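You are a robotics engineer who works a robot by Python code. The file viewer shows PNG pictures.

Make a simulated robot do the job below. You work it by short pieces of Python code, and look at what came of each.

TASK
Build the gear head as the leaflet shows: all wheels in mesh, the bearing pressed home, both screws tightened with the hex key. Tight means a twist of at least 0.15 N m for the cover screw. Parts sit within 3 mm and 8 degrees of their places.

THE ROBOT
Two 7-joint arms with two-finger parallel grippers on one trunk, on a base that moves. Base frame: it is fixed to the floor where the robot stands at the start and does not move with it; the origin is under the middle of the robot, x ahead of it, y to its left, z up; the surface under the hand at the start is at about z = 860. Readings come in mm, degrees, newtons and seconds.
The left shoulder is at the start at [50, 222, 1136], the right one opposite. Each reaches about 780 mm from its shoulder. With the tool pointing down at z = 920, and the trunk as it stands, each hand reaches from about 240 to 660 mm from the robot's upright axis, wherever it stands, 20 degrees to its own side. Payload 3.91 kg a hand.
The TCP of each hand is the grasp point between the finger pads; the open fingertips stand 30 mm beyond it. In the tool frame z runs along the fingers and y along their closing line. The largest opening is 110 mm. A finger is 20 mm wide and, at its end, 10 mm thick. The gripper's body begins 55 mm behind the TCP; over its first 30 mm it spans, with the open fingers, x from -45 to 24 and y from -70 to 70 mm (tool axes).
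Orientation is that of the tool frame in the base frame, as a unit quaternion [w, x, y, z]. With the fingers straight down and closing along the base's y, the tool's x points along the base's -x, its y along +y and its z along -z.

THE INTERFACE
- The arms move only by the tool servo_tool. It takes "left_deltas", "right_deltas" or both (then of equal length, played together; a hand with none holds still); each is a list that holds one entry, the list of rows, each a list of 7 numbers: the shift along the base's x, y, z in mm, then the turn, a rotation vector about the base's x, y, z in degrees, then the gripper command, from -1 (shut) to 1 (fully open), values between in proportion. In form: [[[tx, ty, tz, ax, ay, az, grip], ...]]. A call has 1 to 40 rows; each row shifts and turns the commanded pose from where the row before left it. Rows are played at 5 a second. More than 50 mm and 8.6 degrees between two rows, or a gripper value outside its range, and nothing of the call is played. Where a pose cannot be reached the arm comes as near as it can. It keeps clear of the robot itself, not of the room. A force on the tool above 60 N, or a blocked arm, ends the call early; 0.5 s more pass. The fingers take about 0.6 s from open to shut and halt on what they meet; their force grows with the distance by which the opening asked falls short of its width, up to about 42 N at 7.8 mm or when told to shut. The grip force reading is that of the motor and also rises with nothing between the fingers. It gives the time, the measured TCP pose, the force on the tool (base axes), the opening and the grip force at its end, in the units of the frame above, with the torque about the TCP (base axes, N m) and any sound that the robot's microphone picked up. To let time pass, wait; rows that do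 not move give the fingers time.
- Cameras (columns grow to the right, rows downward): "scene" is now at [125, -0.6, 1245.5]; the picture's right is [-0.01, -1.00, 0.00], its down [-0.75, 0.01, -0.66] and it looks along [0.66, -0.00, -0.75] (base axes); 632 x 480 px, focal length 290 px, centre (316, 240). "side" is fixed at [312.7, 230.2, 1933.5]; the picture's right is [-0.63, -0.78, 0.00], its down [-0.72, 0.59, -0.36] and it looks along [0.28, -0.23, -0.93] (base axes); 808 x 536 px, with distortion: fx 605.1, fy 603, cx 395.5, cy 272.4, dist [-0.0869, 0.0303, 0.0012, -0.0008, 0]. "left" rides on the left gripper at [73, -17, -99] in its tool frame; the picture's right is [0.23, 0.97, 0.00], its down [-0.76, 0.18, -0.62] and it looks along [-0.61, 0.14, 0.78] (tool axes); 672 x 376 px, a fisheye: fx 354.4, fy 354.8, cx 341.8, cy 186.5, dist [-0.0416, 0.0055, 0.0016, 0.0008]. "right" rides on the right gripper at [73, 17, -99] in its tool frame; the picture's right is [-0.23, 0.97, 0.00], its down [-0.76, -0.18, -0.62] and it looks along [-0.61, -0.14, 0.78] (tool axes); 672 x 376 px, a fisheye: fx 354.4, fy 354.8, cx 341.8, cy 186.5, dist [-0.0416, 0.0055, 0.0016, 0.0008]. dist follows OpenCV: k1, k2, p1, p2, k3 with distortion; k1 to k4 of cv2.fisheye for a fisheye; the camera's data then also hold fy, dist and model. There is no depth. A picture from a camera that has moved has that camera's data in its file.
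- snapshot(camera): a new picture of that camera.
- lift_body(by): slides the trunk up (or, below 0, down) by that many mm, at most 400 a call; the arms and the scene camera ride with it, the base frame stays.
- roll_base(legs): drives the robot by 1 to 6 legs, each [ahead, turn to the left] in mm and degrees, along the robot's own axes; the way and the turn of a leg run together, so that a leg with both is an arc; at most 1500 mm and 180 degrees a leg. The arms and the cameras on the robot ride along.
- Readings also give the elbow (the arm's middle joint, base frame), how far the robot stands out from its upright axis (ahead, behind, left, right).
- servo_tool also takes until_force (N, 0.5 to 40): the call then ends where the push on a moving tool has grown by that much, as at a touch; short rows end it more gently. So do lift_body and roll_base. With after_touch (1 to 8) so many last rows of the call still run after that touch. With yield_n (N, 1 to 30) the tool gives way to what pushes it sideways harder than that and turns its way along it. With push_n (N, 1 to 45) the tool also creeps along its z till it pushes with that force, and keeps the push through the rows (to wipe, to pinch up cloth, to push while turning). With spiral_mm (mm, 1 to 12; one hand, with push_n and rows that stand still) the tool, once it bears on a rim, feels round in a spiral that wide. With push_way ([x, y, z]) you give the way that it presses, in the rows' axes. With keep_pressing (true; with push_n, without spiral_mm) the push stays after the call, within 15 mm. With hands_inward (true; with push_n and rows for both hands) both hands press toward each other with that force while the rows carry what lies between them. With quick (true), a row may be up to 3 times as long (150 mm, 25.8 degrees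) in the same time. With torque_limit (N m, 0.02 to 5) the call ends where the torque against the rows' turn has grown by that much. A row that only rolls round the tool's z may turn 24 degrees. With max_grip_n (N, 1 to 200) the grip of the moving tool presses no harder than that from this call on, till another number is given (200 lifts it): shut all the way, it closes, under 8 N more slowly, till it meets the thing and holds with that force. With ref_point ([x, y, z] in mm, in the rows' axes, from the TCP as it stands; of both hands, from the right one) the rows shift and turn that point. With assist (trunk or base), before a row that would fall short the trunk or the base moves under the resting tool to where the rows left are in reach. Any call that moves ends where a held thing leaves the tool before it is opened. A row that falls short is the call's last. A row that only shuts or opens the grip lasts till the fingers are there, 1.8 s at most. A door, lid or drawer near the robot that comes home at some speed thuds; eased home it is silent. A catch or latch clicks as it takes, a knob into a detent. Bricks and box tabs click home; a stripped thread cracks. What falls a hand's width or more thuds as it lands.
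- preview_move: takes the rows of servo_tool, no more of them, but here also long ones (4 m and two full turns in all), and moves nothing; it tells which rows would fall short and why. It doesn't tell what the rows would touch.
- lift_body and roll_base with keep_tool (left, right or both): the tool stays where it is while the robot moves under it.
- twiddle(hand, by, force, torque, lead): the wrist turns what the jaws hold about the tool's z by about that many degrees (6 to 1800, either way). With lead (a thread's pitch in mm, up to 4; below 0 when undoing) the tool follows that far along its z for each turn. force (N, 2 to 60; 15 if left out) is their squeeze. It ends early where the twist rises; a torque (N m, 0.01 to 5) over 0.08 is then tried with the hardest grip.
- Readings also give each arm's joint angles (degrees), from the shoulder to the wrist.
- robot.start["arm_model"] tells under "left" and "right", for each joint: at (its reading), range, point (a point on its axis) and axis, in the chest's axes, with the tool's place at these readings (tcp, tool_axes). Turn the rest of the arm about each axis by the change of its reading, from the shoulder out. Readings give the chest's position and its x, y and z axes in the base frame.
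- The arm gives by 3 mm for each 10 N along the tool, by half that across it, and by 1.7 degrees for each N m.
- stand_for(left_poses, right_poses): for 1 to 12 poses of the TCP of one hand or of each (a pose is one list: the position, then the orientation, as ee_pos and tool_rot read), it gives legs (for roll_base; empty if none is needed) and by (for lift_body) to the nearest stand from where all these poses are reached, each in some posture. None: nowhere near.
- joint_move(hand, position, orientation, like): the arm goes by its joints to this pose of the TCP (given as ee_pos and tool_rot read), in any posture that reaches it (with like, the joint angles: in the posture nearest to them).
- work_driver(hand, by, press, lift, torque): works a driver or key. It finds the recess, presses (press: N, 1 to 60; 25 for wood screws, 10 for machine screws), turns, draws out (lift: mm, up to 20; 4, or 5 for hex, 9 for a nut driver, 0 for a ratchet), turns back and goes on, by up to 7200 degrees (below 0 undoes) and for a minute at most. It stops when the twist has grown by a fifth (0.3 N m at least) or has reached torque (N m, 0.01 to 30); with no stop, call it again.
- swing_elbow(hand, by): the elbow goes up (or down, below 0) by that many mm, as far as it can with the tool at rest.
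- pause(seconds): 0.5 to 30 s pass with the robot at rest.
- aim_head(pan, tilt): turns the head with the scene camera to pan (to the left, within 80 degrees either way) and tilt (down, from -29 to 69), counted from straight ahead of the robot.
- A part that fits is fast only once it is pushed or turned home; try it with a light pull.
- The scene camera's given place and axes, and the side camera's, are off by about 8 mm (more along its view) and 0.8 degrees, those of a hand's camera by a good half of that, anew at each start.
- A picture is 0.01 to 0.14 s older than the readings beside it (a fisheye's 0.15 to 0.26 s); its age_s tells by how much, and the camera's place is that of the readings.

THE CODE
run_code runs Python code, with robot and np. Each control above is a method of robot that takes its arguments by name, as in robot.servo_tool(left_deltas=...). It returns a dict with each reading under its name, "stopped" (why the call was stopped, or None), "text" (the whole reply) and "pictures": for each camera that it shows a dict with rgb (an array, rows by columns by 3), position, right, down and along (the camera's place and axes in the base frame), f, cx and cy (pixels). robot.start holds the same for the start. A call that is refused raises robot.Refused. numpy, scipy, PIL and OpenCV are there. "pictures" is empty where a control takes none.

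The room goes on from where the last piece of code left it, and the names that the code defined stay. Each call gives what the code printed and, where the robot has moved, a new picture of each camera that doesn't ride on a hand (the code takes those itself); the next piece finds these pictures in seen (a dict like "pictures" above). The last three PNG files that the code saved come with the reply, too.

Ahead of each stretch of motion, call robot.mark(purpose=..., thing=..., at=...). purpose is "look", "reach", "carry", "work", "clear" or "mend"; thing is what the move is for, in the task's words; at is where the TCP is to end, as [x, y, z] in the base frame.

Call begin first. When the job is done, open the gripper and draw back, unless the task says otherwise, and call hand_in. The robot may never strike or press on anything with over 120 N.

Request:
begin()

```text
The code runs in /workdir/runs/start0.
clock: 0.0
left_ee_pos: [393.6, 191.7, 1150.0]
left_tool_rot: [0.001, 0.0, 1.0, 0.001]
left_wrist_force: [0.2, 1.0, -0.6]
left_wrist_torque: [-0.03, 0.03, -0.04]
left_opening: 110.1
left_gripper_force: 0.0
left_joint angles: [107.9, 44.1, -73.2, 101.6, 110.3, -115.2, 64.1]
left_elbow: [263.9, 414.3, 1209.3]
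right_ee_pos: [311.1, -139.9, 1211.0]
right_tool_rot: [-0.001, 0.0, 1.0, 0.0]
right_wrist_force: [-0.2, 0.0, 0.2]
right_wrist_torque: [0.03, 0.0, -0.01]
right_opening: 110.0
right_gripper_force: 0.0
right_joint angles: [120.8, 38.1, -71.9, 107.0, -52.5, 115.2, -98.4]
right_elbow: [257.2, -391.2, 1268.0]
trunk travel left (down, up): [-378.0, 104.0]
robot x, y, heading: [-3.4, -1.5, -0.2]
stands out: [439.0, 293.0, 484.0, 457.0]
chest position: [0.4, -0.3, 1137.7]
chest axes: [[1.0, 0.0, 0.0], [0.0, 1.0, 0.0], [0.0, 0.0, 1.0]]
head pan, tilt: [-0.4, 48.8]
at 0 s; pictures: scene, side
```

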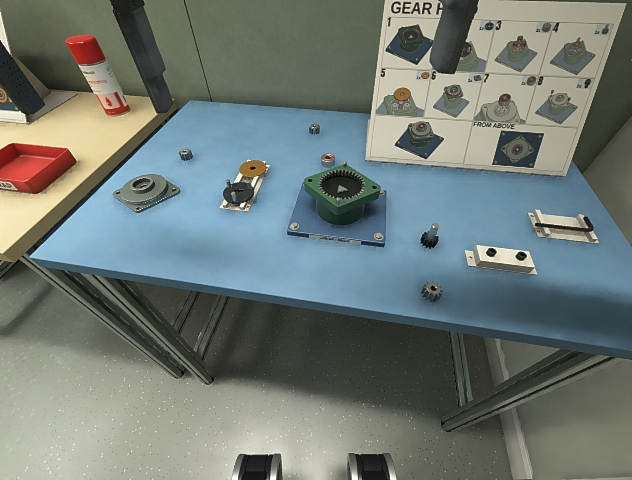

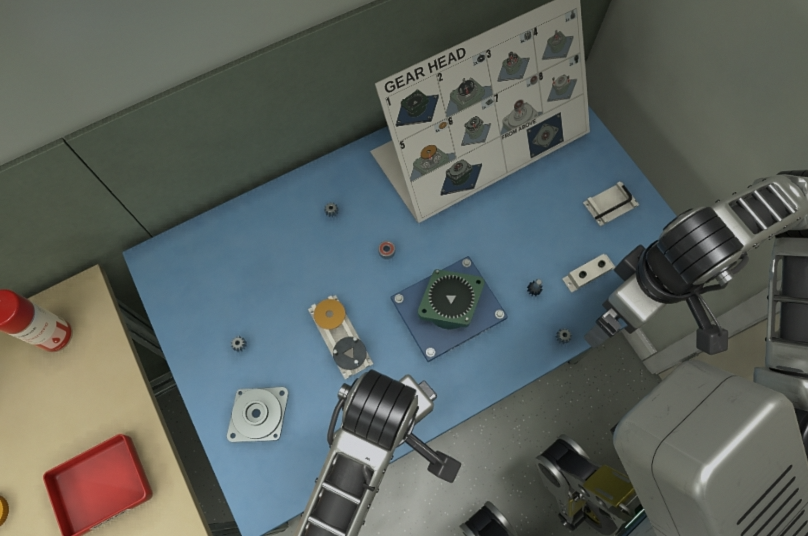

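```python
import cv2, os
from PIL import Image
print(robot.start.keys())
P=robot.start['pictures']
for k in P: print(k,{a:b for a,b in P[k].items() if a!='rgb'})
def crop(img,x0,y0,x1,y1,s,name):
    c=img[y0:y1,x0:x1]
    c=cv2.resize(c,None,fx=s,fy=s,interpolation=cv2.INTER_CUBIC)
    Image.fromarray(c).save(name)
crop(P['scene']['rgb'],355,0,632,185,5,'a.png')
l=robot.snapshot(camera='left'); r=robot.snapshot(camera='right')
print(l['text'])
print({a:b for a,b in l['pictures']['left'].items() if a!='rgb'})
crop(l['pictures']['left']['rgb'],0,0,672,376,2,'b.png')
crop(r['pictures']['right']['rgb'],0,0,672,376,2,'c.png')
print(robot.start['arm_model'])
```

```text
dict_keys(['stopped', 'text', 'clock', 'left_ee_pos', 'left_tool_rot', 'left_wrist_force', 'left_wrist_torque', 'left_opening', 'left_gripper_force', 'left_joint angles', 'left_elbow', 'right_ee_pos', 'right_tool_rot', 'right_wrist_force', 'right_wrist_torque', 'right_opening', 'right_gripper_force', 'right_joint angles', 'right_elbow', 'trunk travel left (down, up)', 'robot x, y, heading', 'stands out', 'chest position', 'chest axes', 'head pan, tilt', 'pictures', 'arm_model'])
scene {'position': array([ 1.2500e+02, -6.0000e-01,  1.2455e+03]), 'right': array([-0.0071, -1.    ,  0.    ]), 'down': array([-0.7518,  0.0053, -0.6593]), 'along': array([ 0.6593, -0.0047, -0.7519]), 'f': 290.3, 'cx': 316.0, 'cy': 240.0, 'age_s': 0.047}
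right {'position': array([ 237.9, -123.2, 1308.5]), 'right': array([ 2.285e-01,  9.736e-01, -5.000e-04]), 'down': array([ 0.7624, -0.1786,  0.6219]), 'along': array([ 0.6054, -0.1424, -0.783 ]), 'f': 354.4, 'cx': 341.8, 'cy': 186.5, 'fy': 354.8, 'dist': array([-0.0416,  0.0055,  0.0016,  0.0008]), 'model': 'fisheye', 'age_s': 0.17}
left {'position': array([ 321. ,  176.1, 1249.9]), 'right': array([-0.2277,  0.9737, -0.0024]), 'down': array([0.7617, 0.1796, 0.6226]), 'along': array([ 0.6067,  0.14  , -0.7826]), 'f': 354.4, 'cx': 341.8, 'cy': 186.5, 'fy': 354.8, 'dist': array([-0.0416,  0.0055,  0.0016,  0.0008]), 'model': 'fisheye', 'age_s': 0.204}
side {'position': array([ 312.7,  230.2, 1933.5]), 'right': array([-0.6315, -0.7754,  0.    ]), 'down': array([-0.7244,  0.59  , -0.3564]), 'along': array([ 0.2764, -0.2251, -0.9343]), 'f': 605.1, 'cx': 395.5, 'cy': 272.4, 'fy': 603.0, 'dist': array([-0.0869,  0.0303,  0.0012, -0.0008,  0.    ]), 'model': 'radial', 'age_s': 0.115}
taken
{'position': array([ 321. ,  176.1, 1249.9]), 'right': array([-0.2277,  0.9737, -0.0024]), 'down': array([0.7617, 0.1796, 0.6226]), 'along': array([ 0.6067,  0.14  , -0.7826]), 'f': 354.4, 'cx': 341.8, 'cy': 186.5, 'fy': 354.8, 'dist': array([-0.0416,  0.0055,  0.0016,  0.0008]), 'model': 'fisheye', 'age_s': 0.204}
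{'left': {'at': [107.88, 44.06, -73.15, 101.63, 110.27, -115.17, 64.11], 'range': [[-66.0, 170.0], [-23.0, 147.0], [-147.0, 147.0], [2.0, 144.0], [-164.0, 164.0], [-115.0, 115.0], [-172.0, 172.0]], 'point': [[50.0, 157.8, 0.0], [50.0, 222.2, 0.0], [111.1, 284.3, 19.7], [264.4, 415.4, 75.3], [316.4, 351.3, 120.8], [393.9, 191.9, 204.2], [393.9, 191.9, 149.2]], 'axis': [[0.0, -1.0, 0.0], [-0.307, 0.0, 0.9517], [-0.6839, -0.6954, -0.2206], [0.4857, -0.2082, -0.849], [-0.3955, 0.8138, -0.4258], [-0.8996, -0.4368, 0.0006], [0.0003, 0.0009, 1.0]], 'slides': [False, False, False, False, False, False, False], 'tcp': [393.8, 191.8, 14.2], 'tool_axes': [[-1.0, -0.0001, 0.0003], [-0.0001, 1.0, -0.0009], [-0.0003, -0.0009, -1.0]]}, 'right': {'at': [120.84, 38.15, -71.9, 106.95, -52.46, 115.16, -98.43], 'range': [[-66.0, 170.0], [-23.0, 147.0], [-147.0, 147.0], [2.0, 144.0], [-164.0, 164.0], [-115.0, 115.0], [-172.0, 172.0]], 'point': [[50.0, -157.8, 0.0], [50.0, -222.2, 0.0], [110.3, -277.4, 36.0], [257.8, -391.1, 131.3], [285.0, -316.1, 181.6], [311.1, -140.8, 264.9], [311.1, -140.8, 209.9]], 'axis': [[0.0, -1.0, 0.0], [0.5127, 0.0, -0.8586], [0.6752, -0.6177, 0.4032], [-0.6521, -0.2443, 0.7177], [0.133, 0.8951, 0.4255], [-0.9892, 0.1468, 0.0003], [-0.0002, 0.0004, -1.0]], 'slides': [False, False, False, False, False, False, False], 'tcp': [311.0, -140.7, 74.9], 'tool_axes': [[-1.0, 0.0002, 0.0002], [0.0002, 1.0, 0.0004], [-0.0002, 0.0004, -1.0]]}}
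at 0 s; pictures: a.png, b.png, c.png
```

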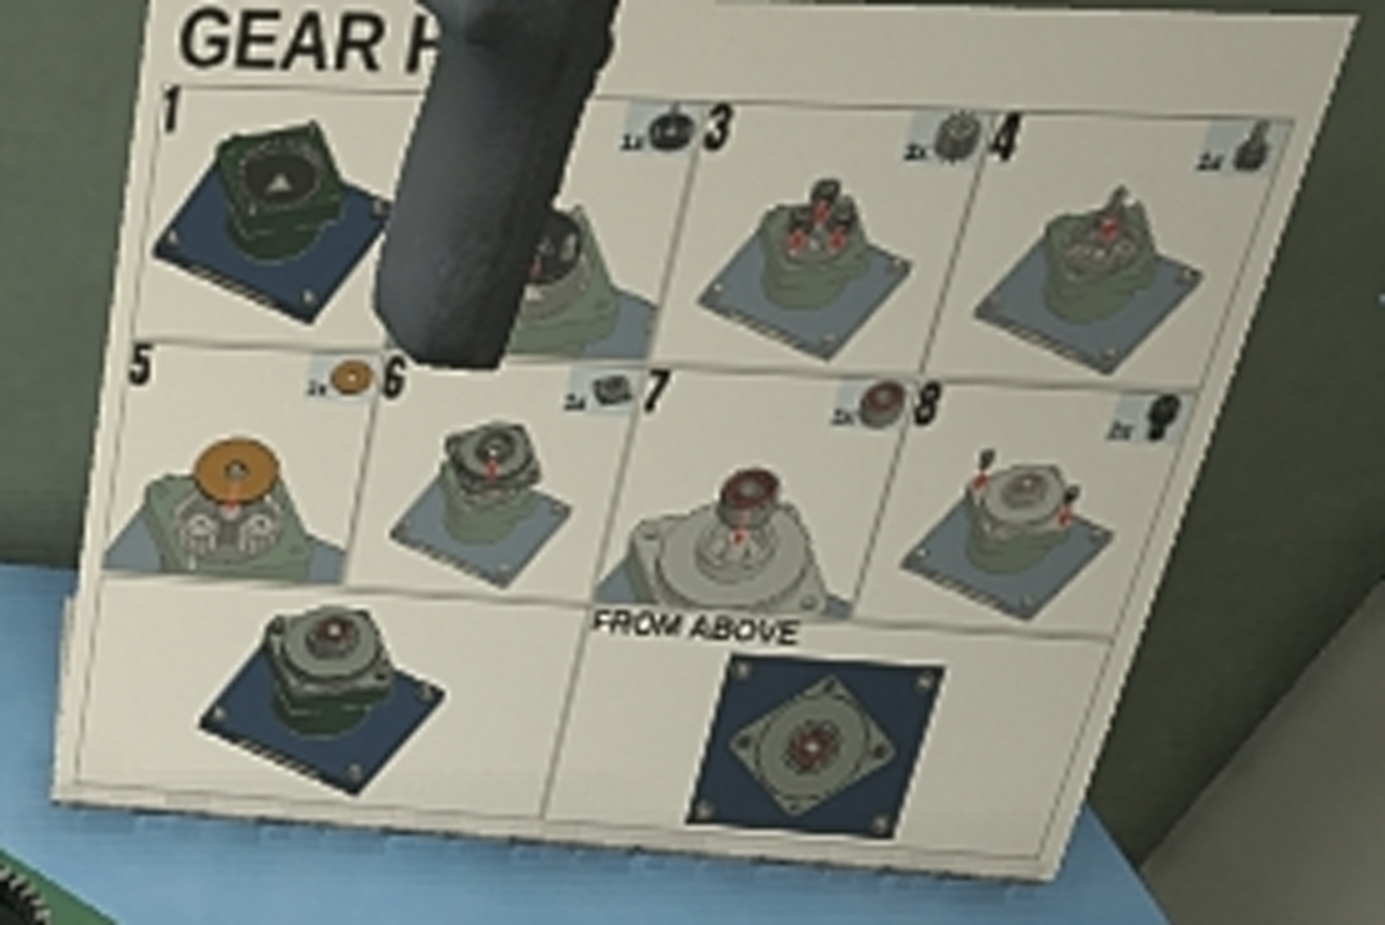

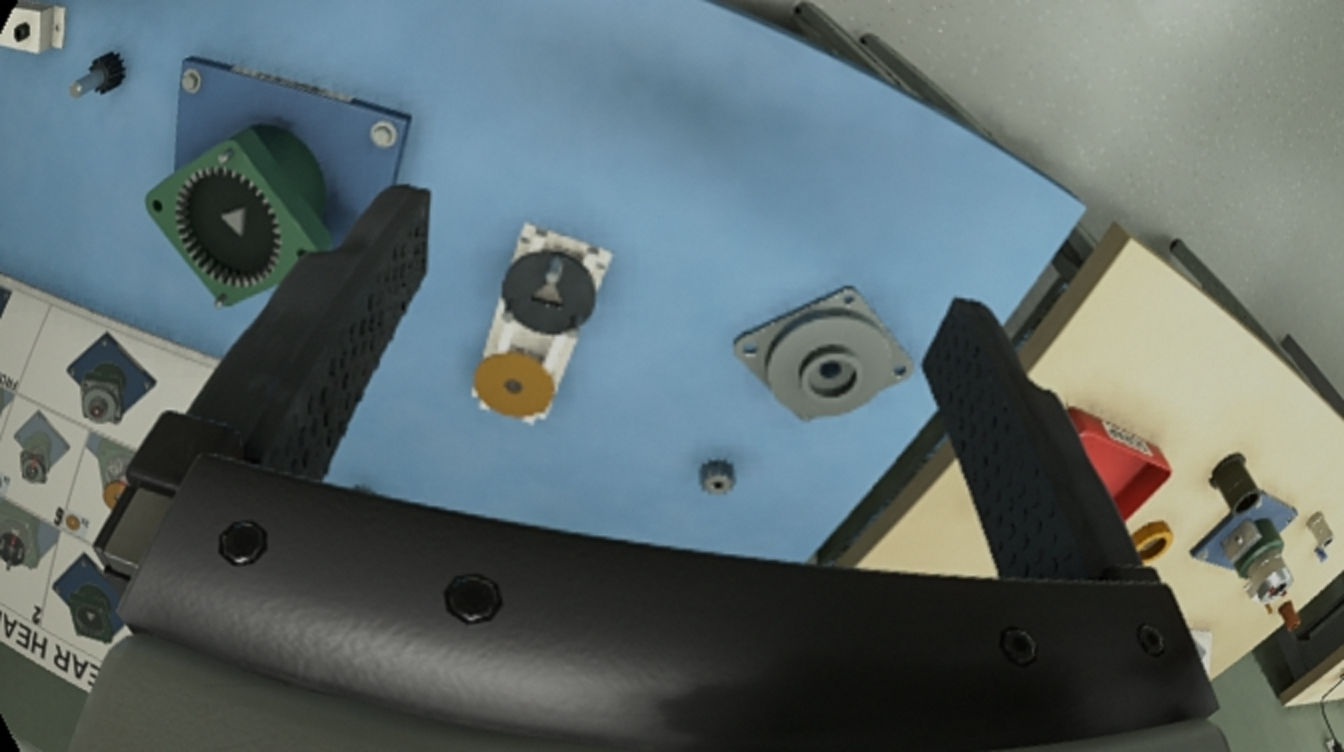

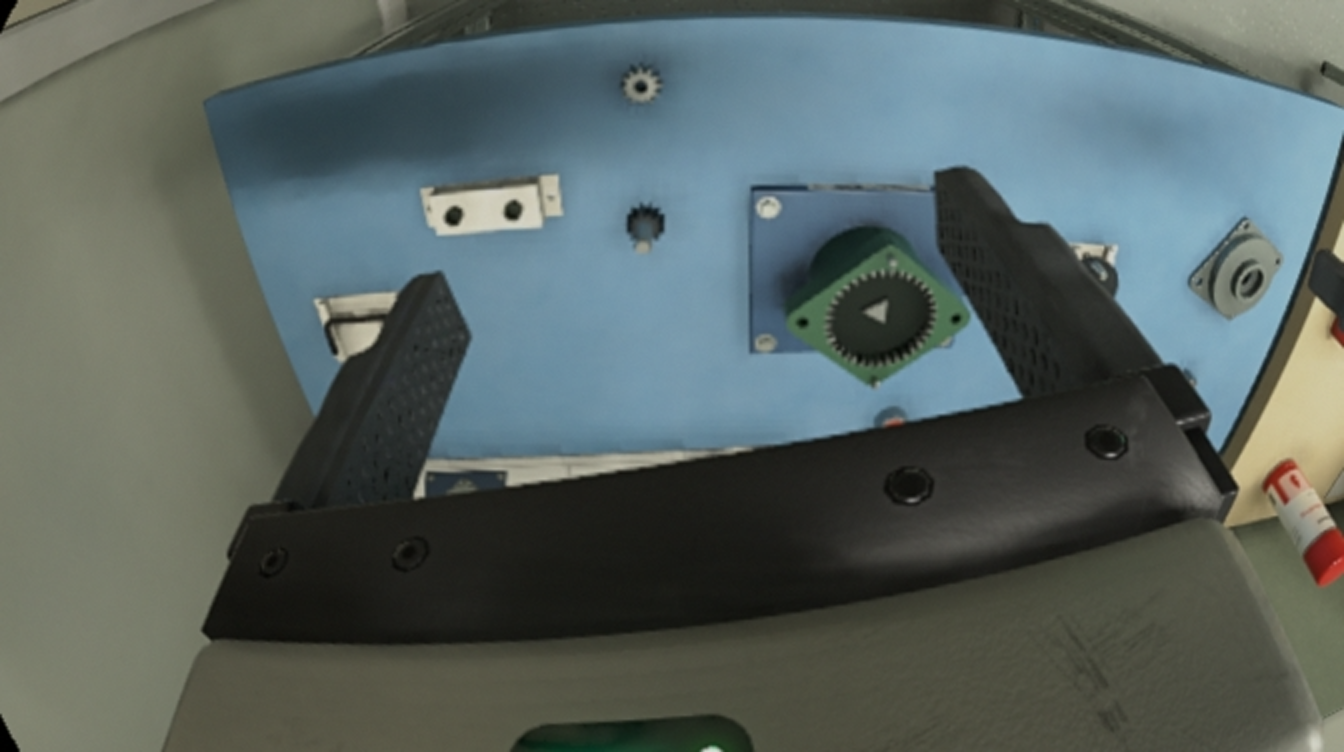

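```python
def snap(cam,n=1):
    ims=[]
    for i in range(n):
        p=robot.snapshot(camera=cam)['pictures'][cam]
        ims.append(p['rgb'].astype(np.float32))
    p=dict(p); p['rgb']=np.clip(np.mean(ims,0)+.5,0,255).astype(np.uint8); p['sd']=float(np.std(ims,0).mean())
    return p
S0={c:snap(c,8) for c in ['scene','side','left','right']}
print({c:S0[c]['sd'] for c in S0})
crop(S0['side']['rgb'],370,0,600,230,5,'a.png')
crop(S0['scene']['rgb'],100,110,400,260,5,'b.png')
crop(S0['scene']['rgb'],400,190,620,320,7,'c.png')
```

```text
{'scene': 0.6903600096702576, 'side': 0.6906432509422302, 'left': 4.385463714599609, 'right': 3.5479464530944824}
at 0 s; pictures: a.png, b.png, c.png
```

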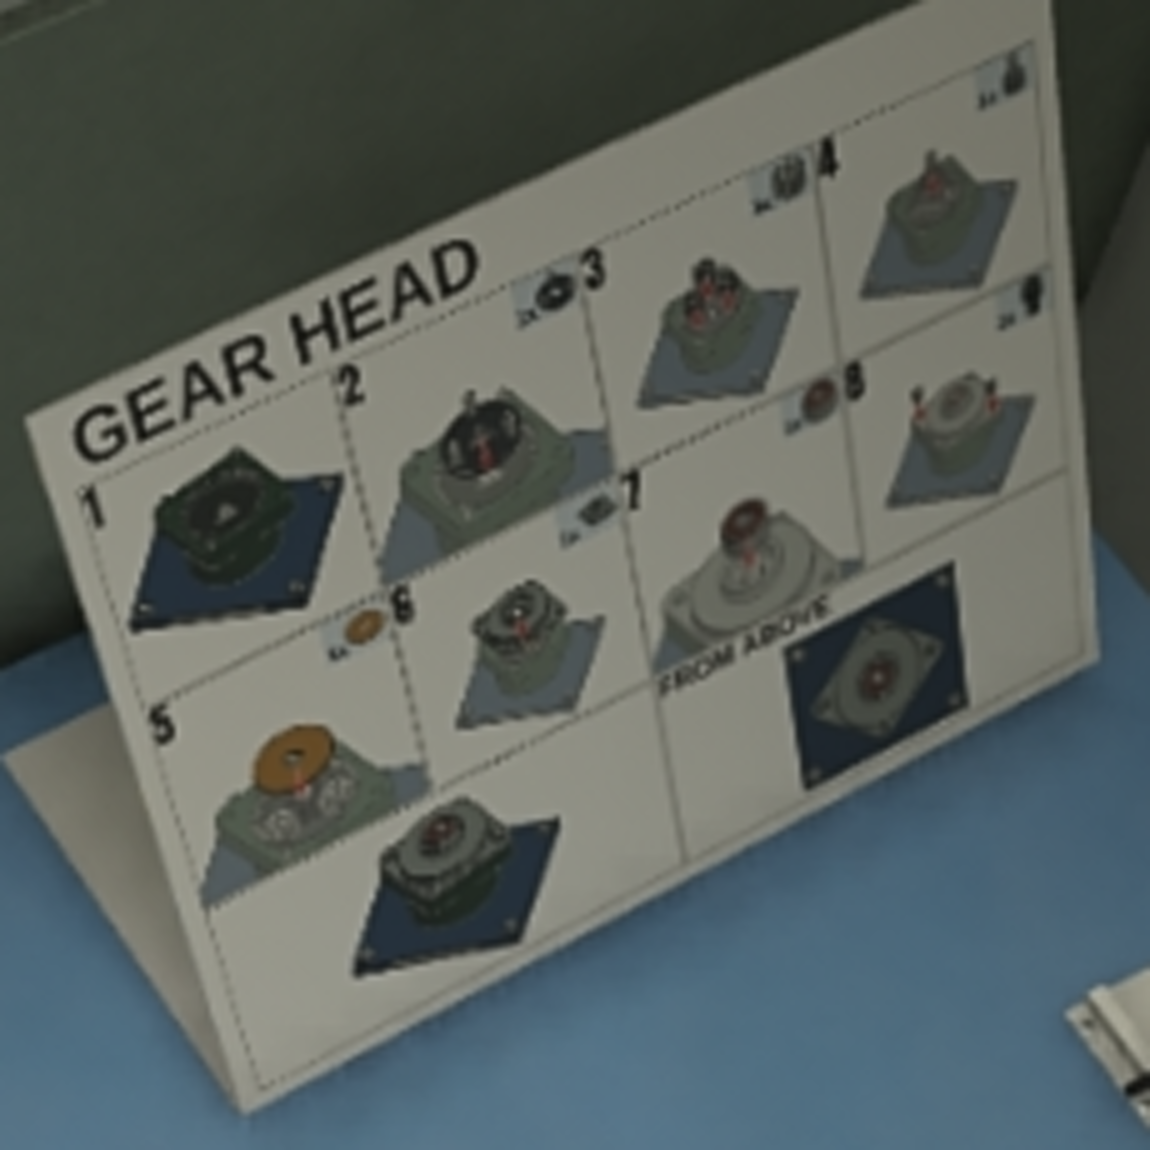

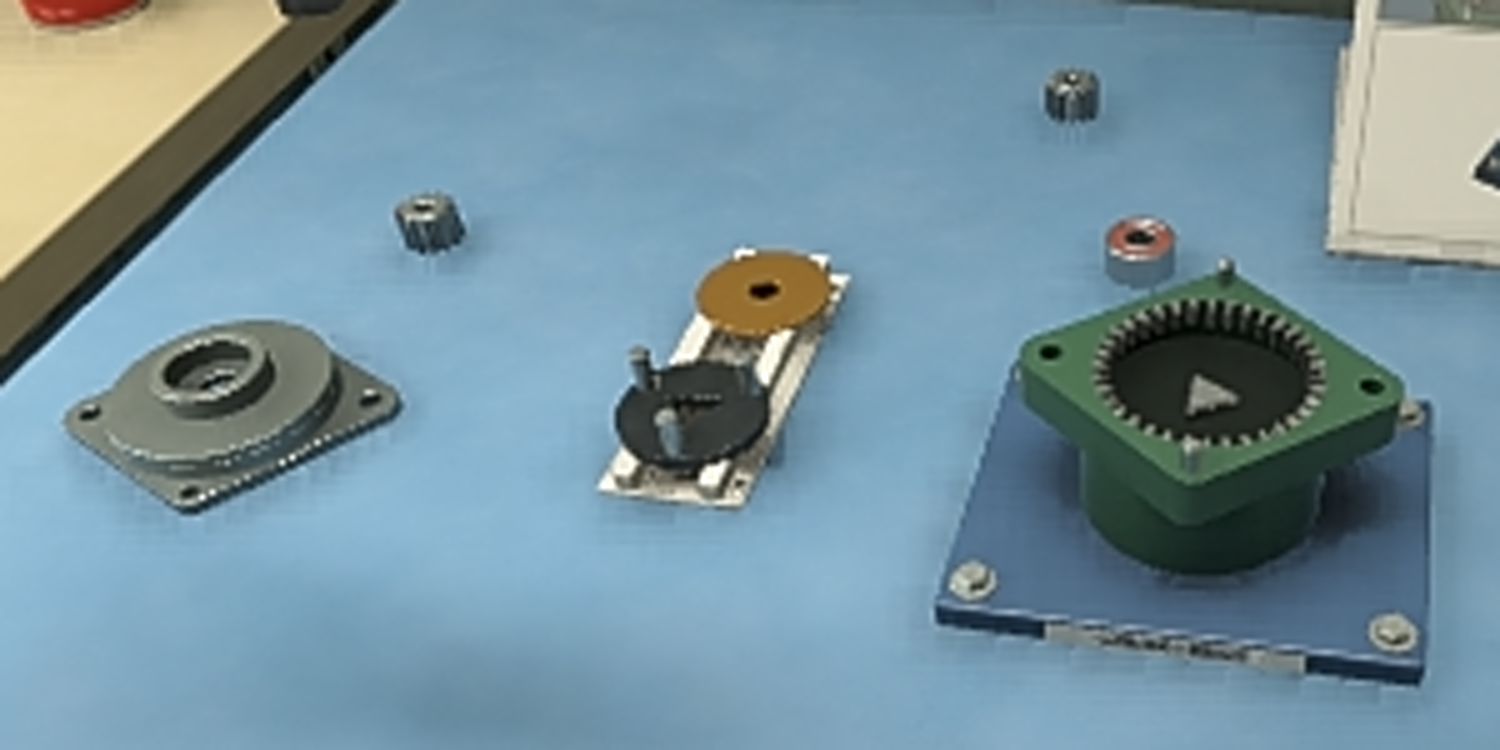

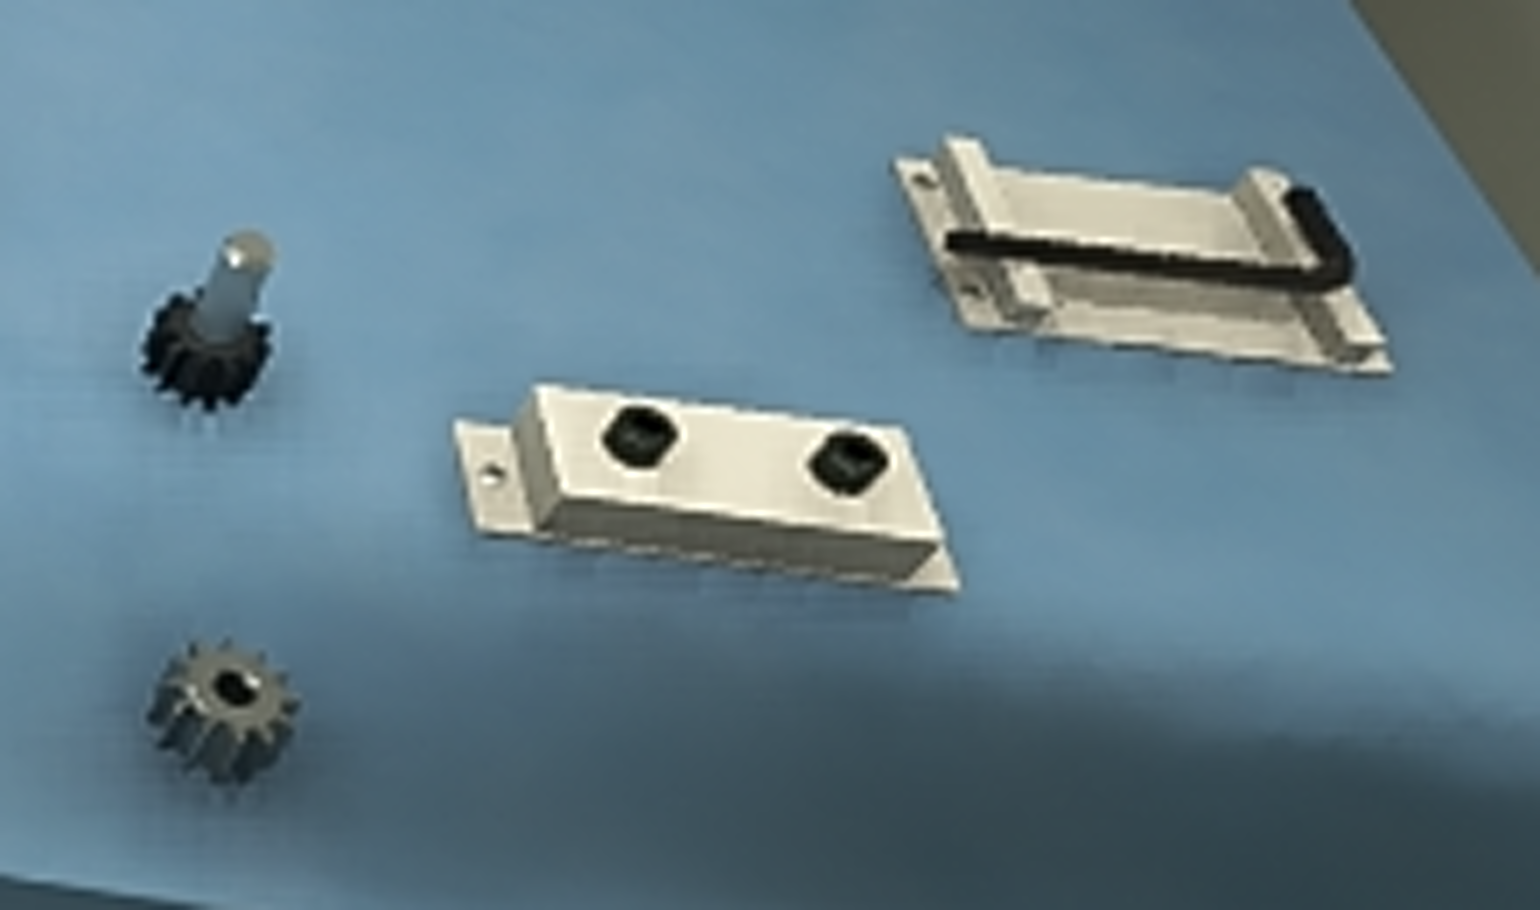

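```python
from scipy.spatial.transform import Rotation as Rot
from scipy.optimize import least_squares
np.set_printoptions(precision=2,suppress=True,linewidth=160)
def camR(p):
    R=np.array([p['right'],p['down'],p['along']],float).T
    U,_,Vt=np.linalg.svd(R); return U@Vt
def proj(p,X):
    X=np.asarray(X,float); sh=X.shape[:-1]; X=X.reshape(-1,3)
    c=(X-p['position'])@camR(p)
    m=p.get('model'); fx=p['f']; fy=p.get('fy',fx)
    if m=='fisheye':
        r=np.hypot(c[:,0],c[:,1]); th=np.arctan2(r,c[:,2]); k=p['dist']
        td=th*(1+k[0]*th**2+k[1]*th**4+k[2]*th**6+k[3]*th**8)
        x=c[:,0]/np.maximum(r,1e-9)*td; y=c[:,1]/np.maximum(r,1e-9)*td
    else:
        x=c[:,0]/c[:,2]; y=c[:,1]/c[:,2]
        if m=='radial':
            k1,k2,p1,p2,k3=p['dist']; r2=x*x+y*y; d=1+k1*r2+k2*r2*r2+k3*r2**3
            x,y=x*d+2*p1*x*y+p2*(r2+2*x*x), y*d+p1*(r2+2*y*y)+2*p2*x*y
    return np.stack([fx*x+p['cx'],fy*y+p['cy']],-1).reshape(sh+(2,))
def ray(p,uv):
    uv=np.asarray(uv,float); sh=uv.shape[:-1]; uv=uv.reshape(-1,2)
    m=p.get('model'); fx=p['f']; fy=p.get('fy',fx)
    x=(uv[:,0]-p['cx'])/fx; y=(uv[:,1]-p['cy'])/fy
    if m=='fisheye':
        td=np.hypot(x,y); th=td.copy(); k=p['dist']
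        for i in range(20): th=td/(1+k[0]*th**2+k[1]*th**4+k[2]*th**6+k[3]*th**8)
        d=np.stack([x/np.maximum(td,1e-9)*np.sin(th),y/np.maximum(td,1e-9)*np.sin(th),np.cos(th)],-1)
    else:
        if m=='radial':
            q=cv2.undistortPoints(np.stack([x,y],-1).reshape(-1,1,2),np.eye(3),np.array(p['dist'])).reshape(-1,2); x,y=q.T
        d=np.stack([x,y,np.ones_like(x)],-1); d/=np.linalg.norm(d,axis=1)[:,None]
    return (d@camR(p).T).reshape(sh+(3,))
def onz(p,uv,z):
    d=ray(p,uv); t=(z-p['position'][2])/d[...,2]
    return p['position']+d*t[...,None]
def tri(obs):
    A=np.zeros((3,3));b=np.zeros(3)
    for p,uv in obs:
        d=ray(p,uv); M=np.eye(3)-np.outer(d,d); A+=M; b+=M@p['position']
    X=np.linalg.solve(A,b)
    return X,[proj(p,X)-uv for p,uv in obs]
def zoom(p,x0,y0,x1,y1,s,name=None,pts=None,gamma=1.0,step=10,lines=None):
    img=p['rgb'] if isinstance(p,dict) else p
    x0=max(0,int(x0));y0=max(0,int(y0));x1=min(img.shape[1],int(x1));y1=min(img.shape[0],int(y1))
    c=img[y0:y1,x0:x1].astype(np.float32)
    c=255*(c/255)**gamma
    c=np.clip(cv2.resize(c,None,fx=s,fy=s,interpolation=cv2.INTER_CUBIC),0,255).astype(np.uint8).copy()
    f=lambda u,v:(int(round(((u-x0+.5)*s-.5)*16)),int(round(((v-y0+.5)*s-.5)*16)))
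    if step:
      for u in range((x0//step+1)*step,x1,step):
        X=int((u-x0+.5)*s); cv2.line(c,(X,0),(X,8),(255,255,0),1); cv2.putText(c,str(u),(X-12,20),0,.4,(255,255,0),1)
        for v in range((y0//step+1)*step,y1,step):
            cv2.circle(c,(X,int((v-y0+.5)*s)),1,(255,255,0),-1)
      for v in range((y0//step+1)*step,y1,step):
        Y=int((v-y0+.5)*s); cv2.line(c,(0,Y),(8,Y),(255,255,0),1); cv2.putText(c,str(v),(10,Y+4),0,.4,(255,255,0),1)
    if pts is not None:
        for u,v in np.asarray(pts).reshape(-1,2): cv2.circle(c,f(u,v),32,(255,0,0),-1,cv2.LINE_AA,4)
    if lines is not None:
        for L in lines:
            cv2.polylines(c,[np.array([f(u,v) for u,v in L],np.int32)],False,(255,0,0),1,cv2.LINE_AA,4)
    if name: Image.fromarray(c).save(name)
    return c
zoom(S0['side'],380,230,580,370,7,'a.png',gamma=.7)
zoom(S0['left'],60,20,220,165,8,'b.png',gamma=.8)
zoom(S0['right'],365,85,495,200,10,'c.png',gamma=.8)
```

```text
at 0 s; pictures: a.png, b.png, c.png
```

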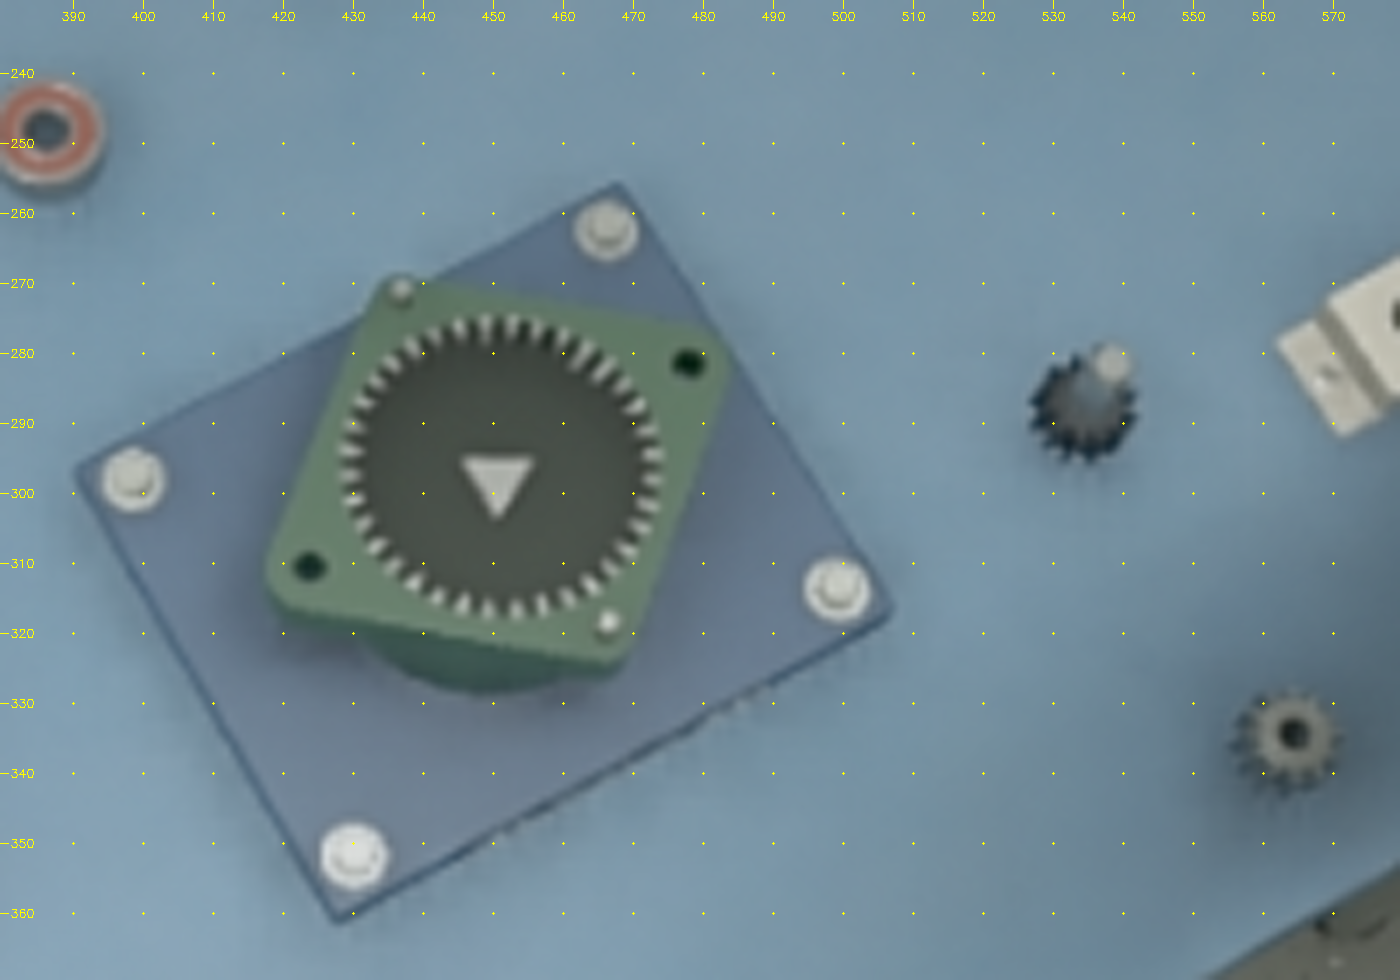

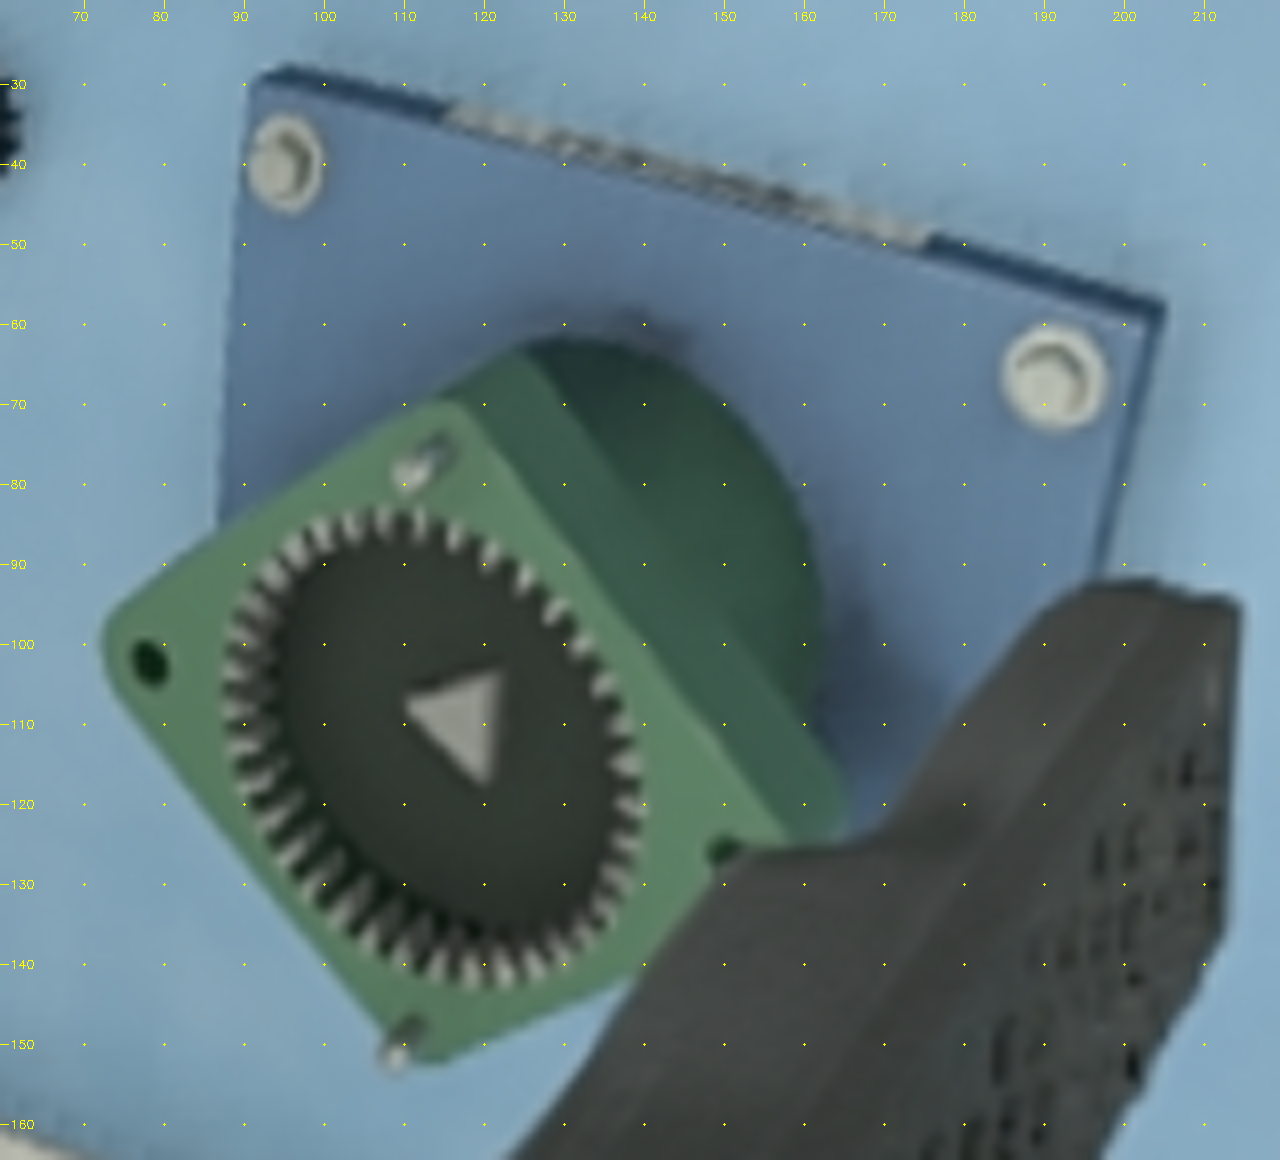

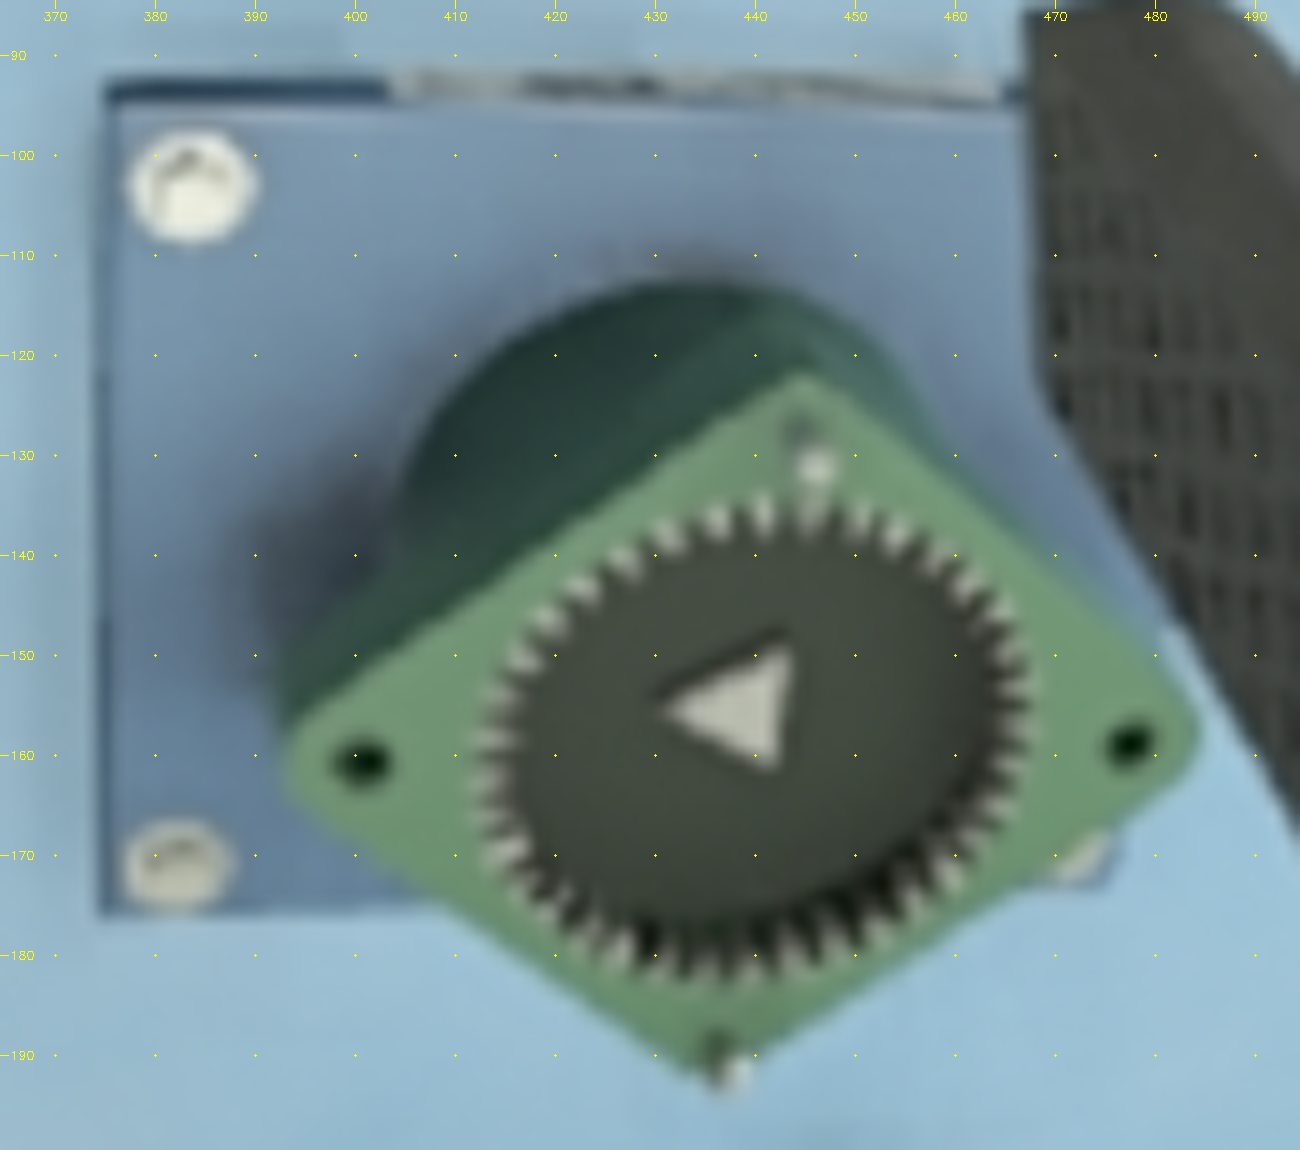

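```python
zoom(S0['scene'],280,145,395,252,11,'a.png',gamma=.8)
zoom(S0['side'],215,285,385,450,7,'b.png',gamma=.7)
zoom(S0['left'],225,100,470,260,6,'c.png',gamma=.8)
```

```text
at 0 s; pictures: a.png, b.png, c.png
```

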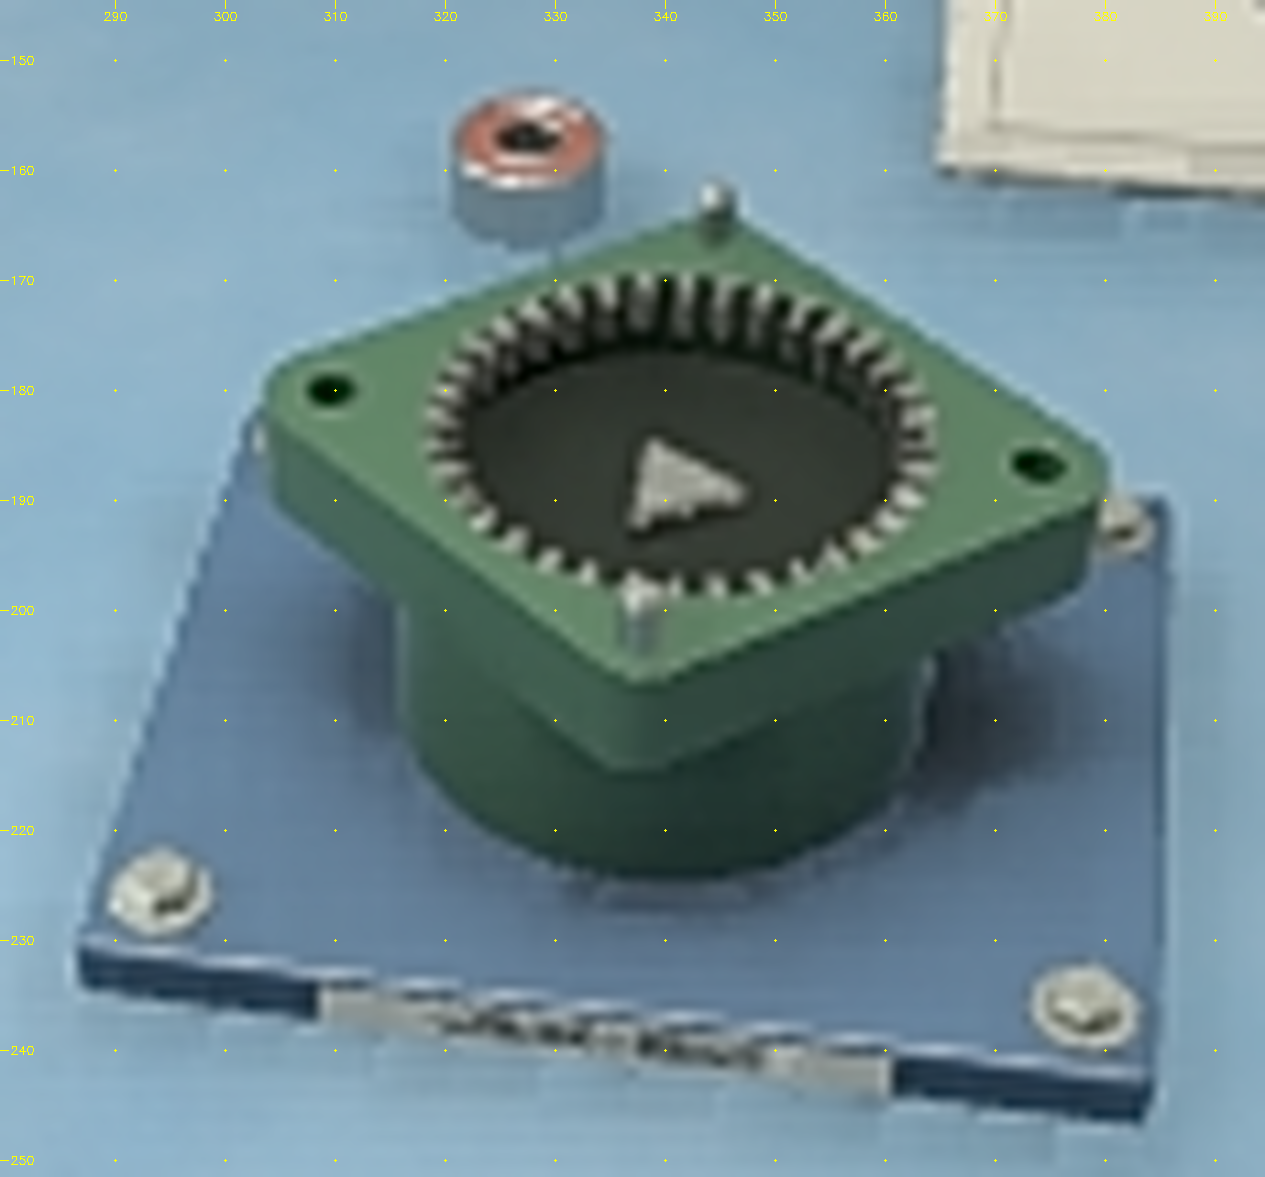

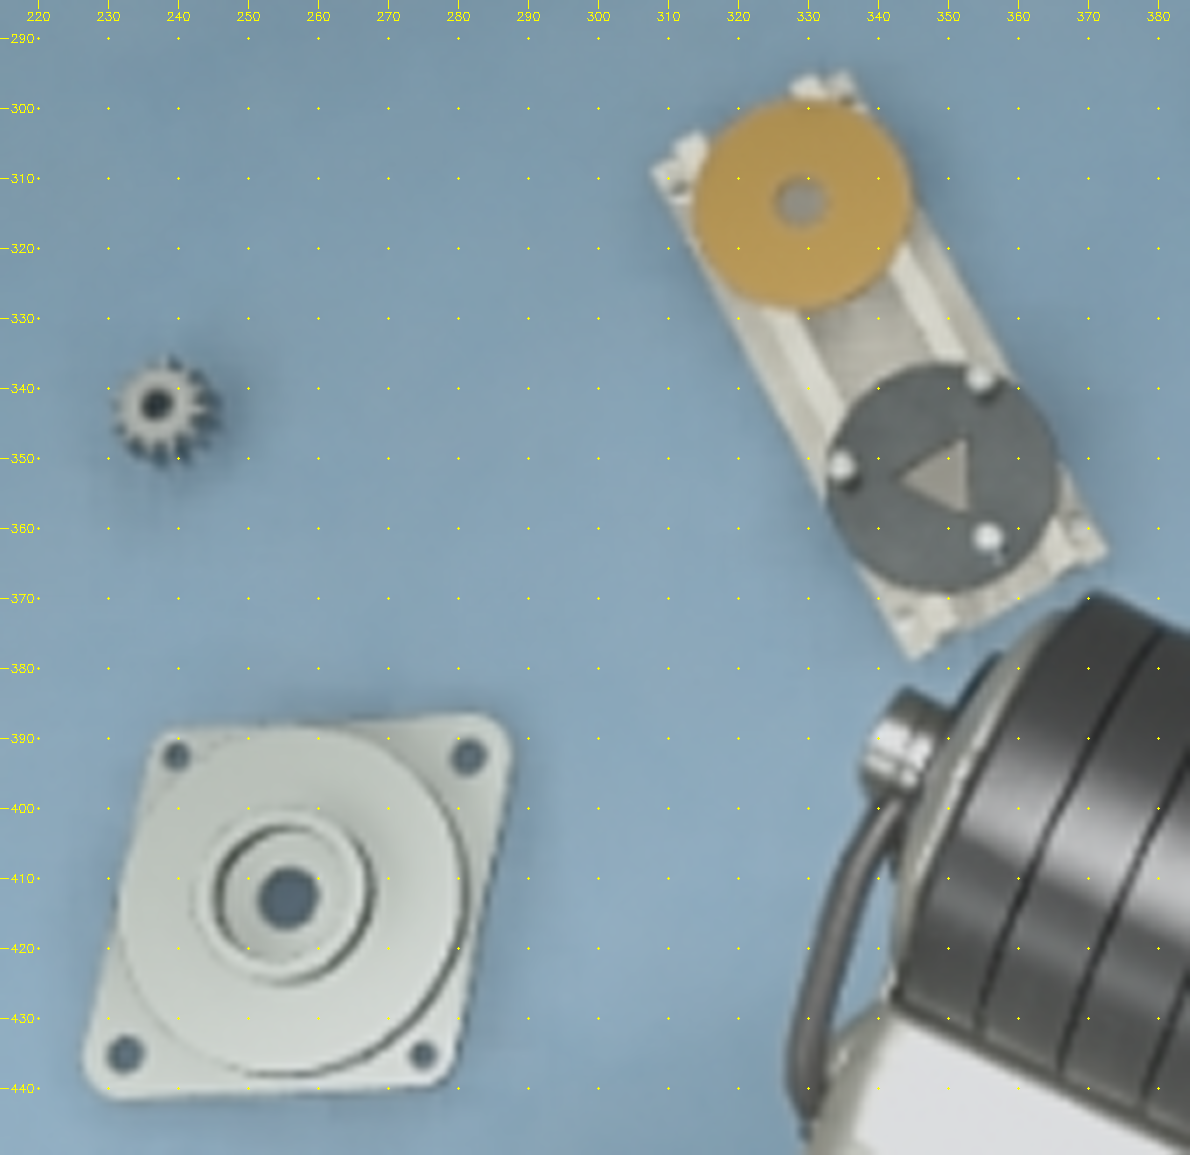

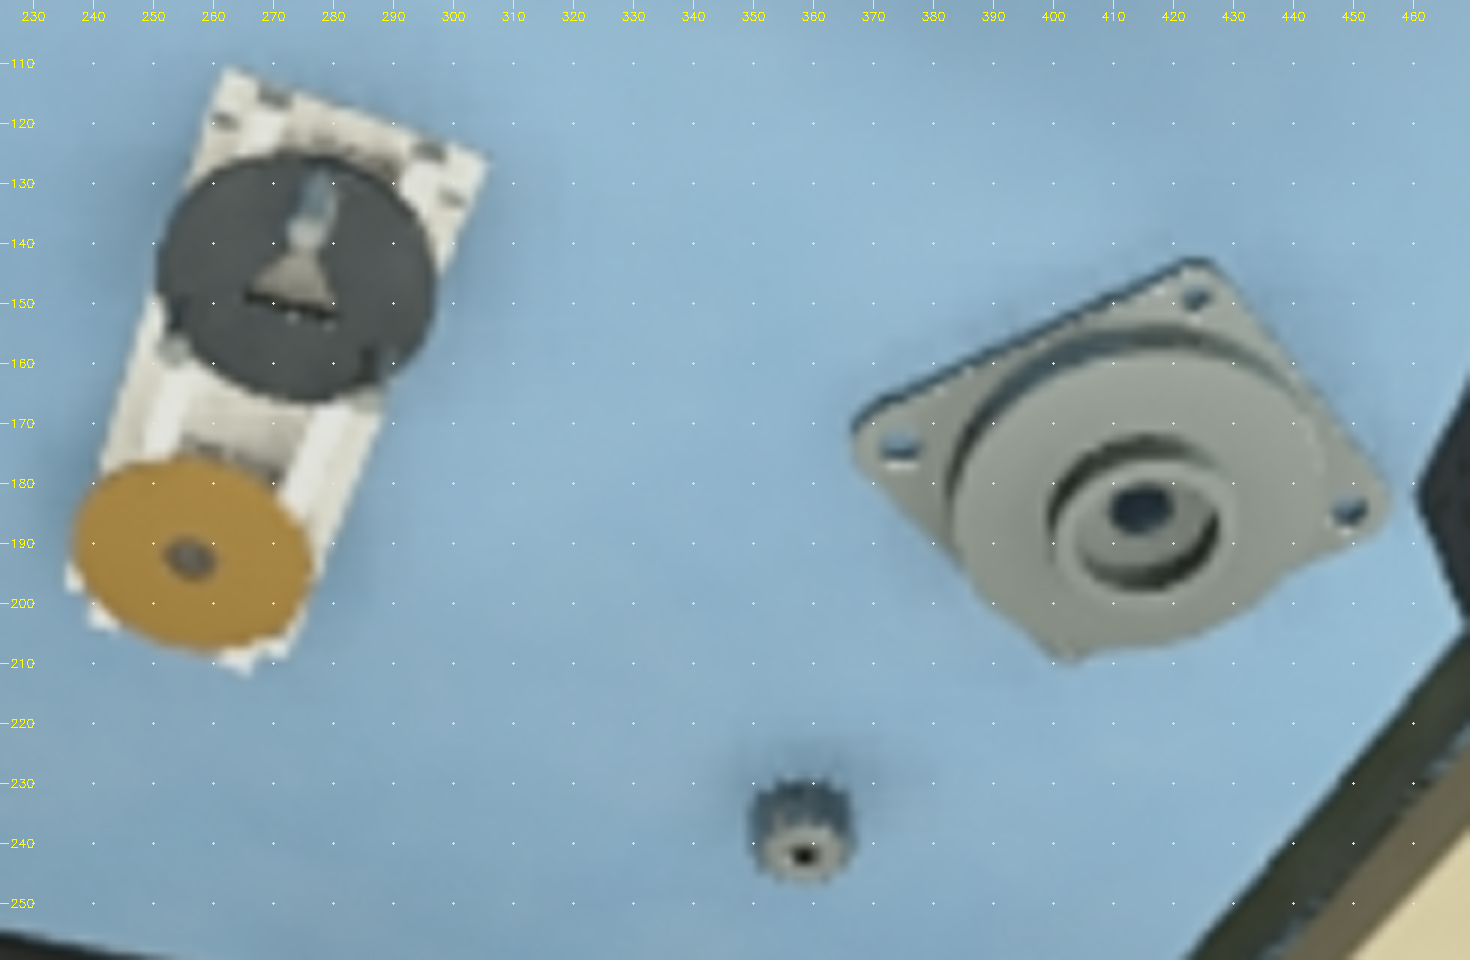

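```python
zoom(S0['scene'],105,140,280,220,8,'a.png',gamma=.8)
zoom(S0['side'],545,170,655,300,9,'b.png',gamma=.7)
zoom(S0['right'],150,25,345,190,7,'c.png',gamma=.7)
```

```text
at 0 s; pictures: a.png, b.png, c.png
```

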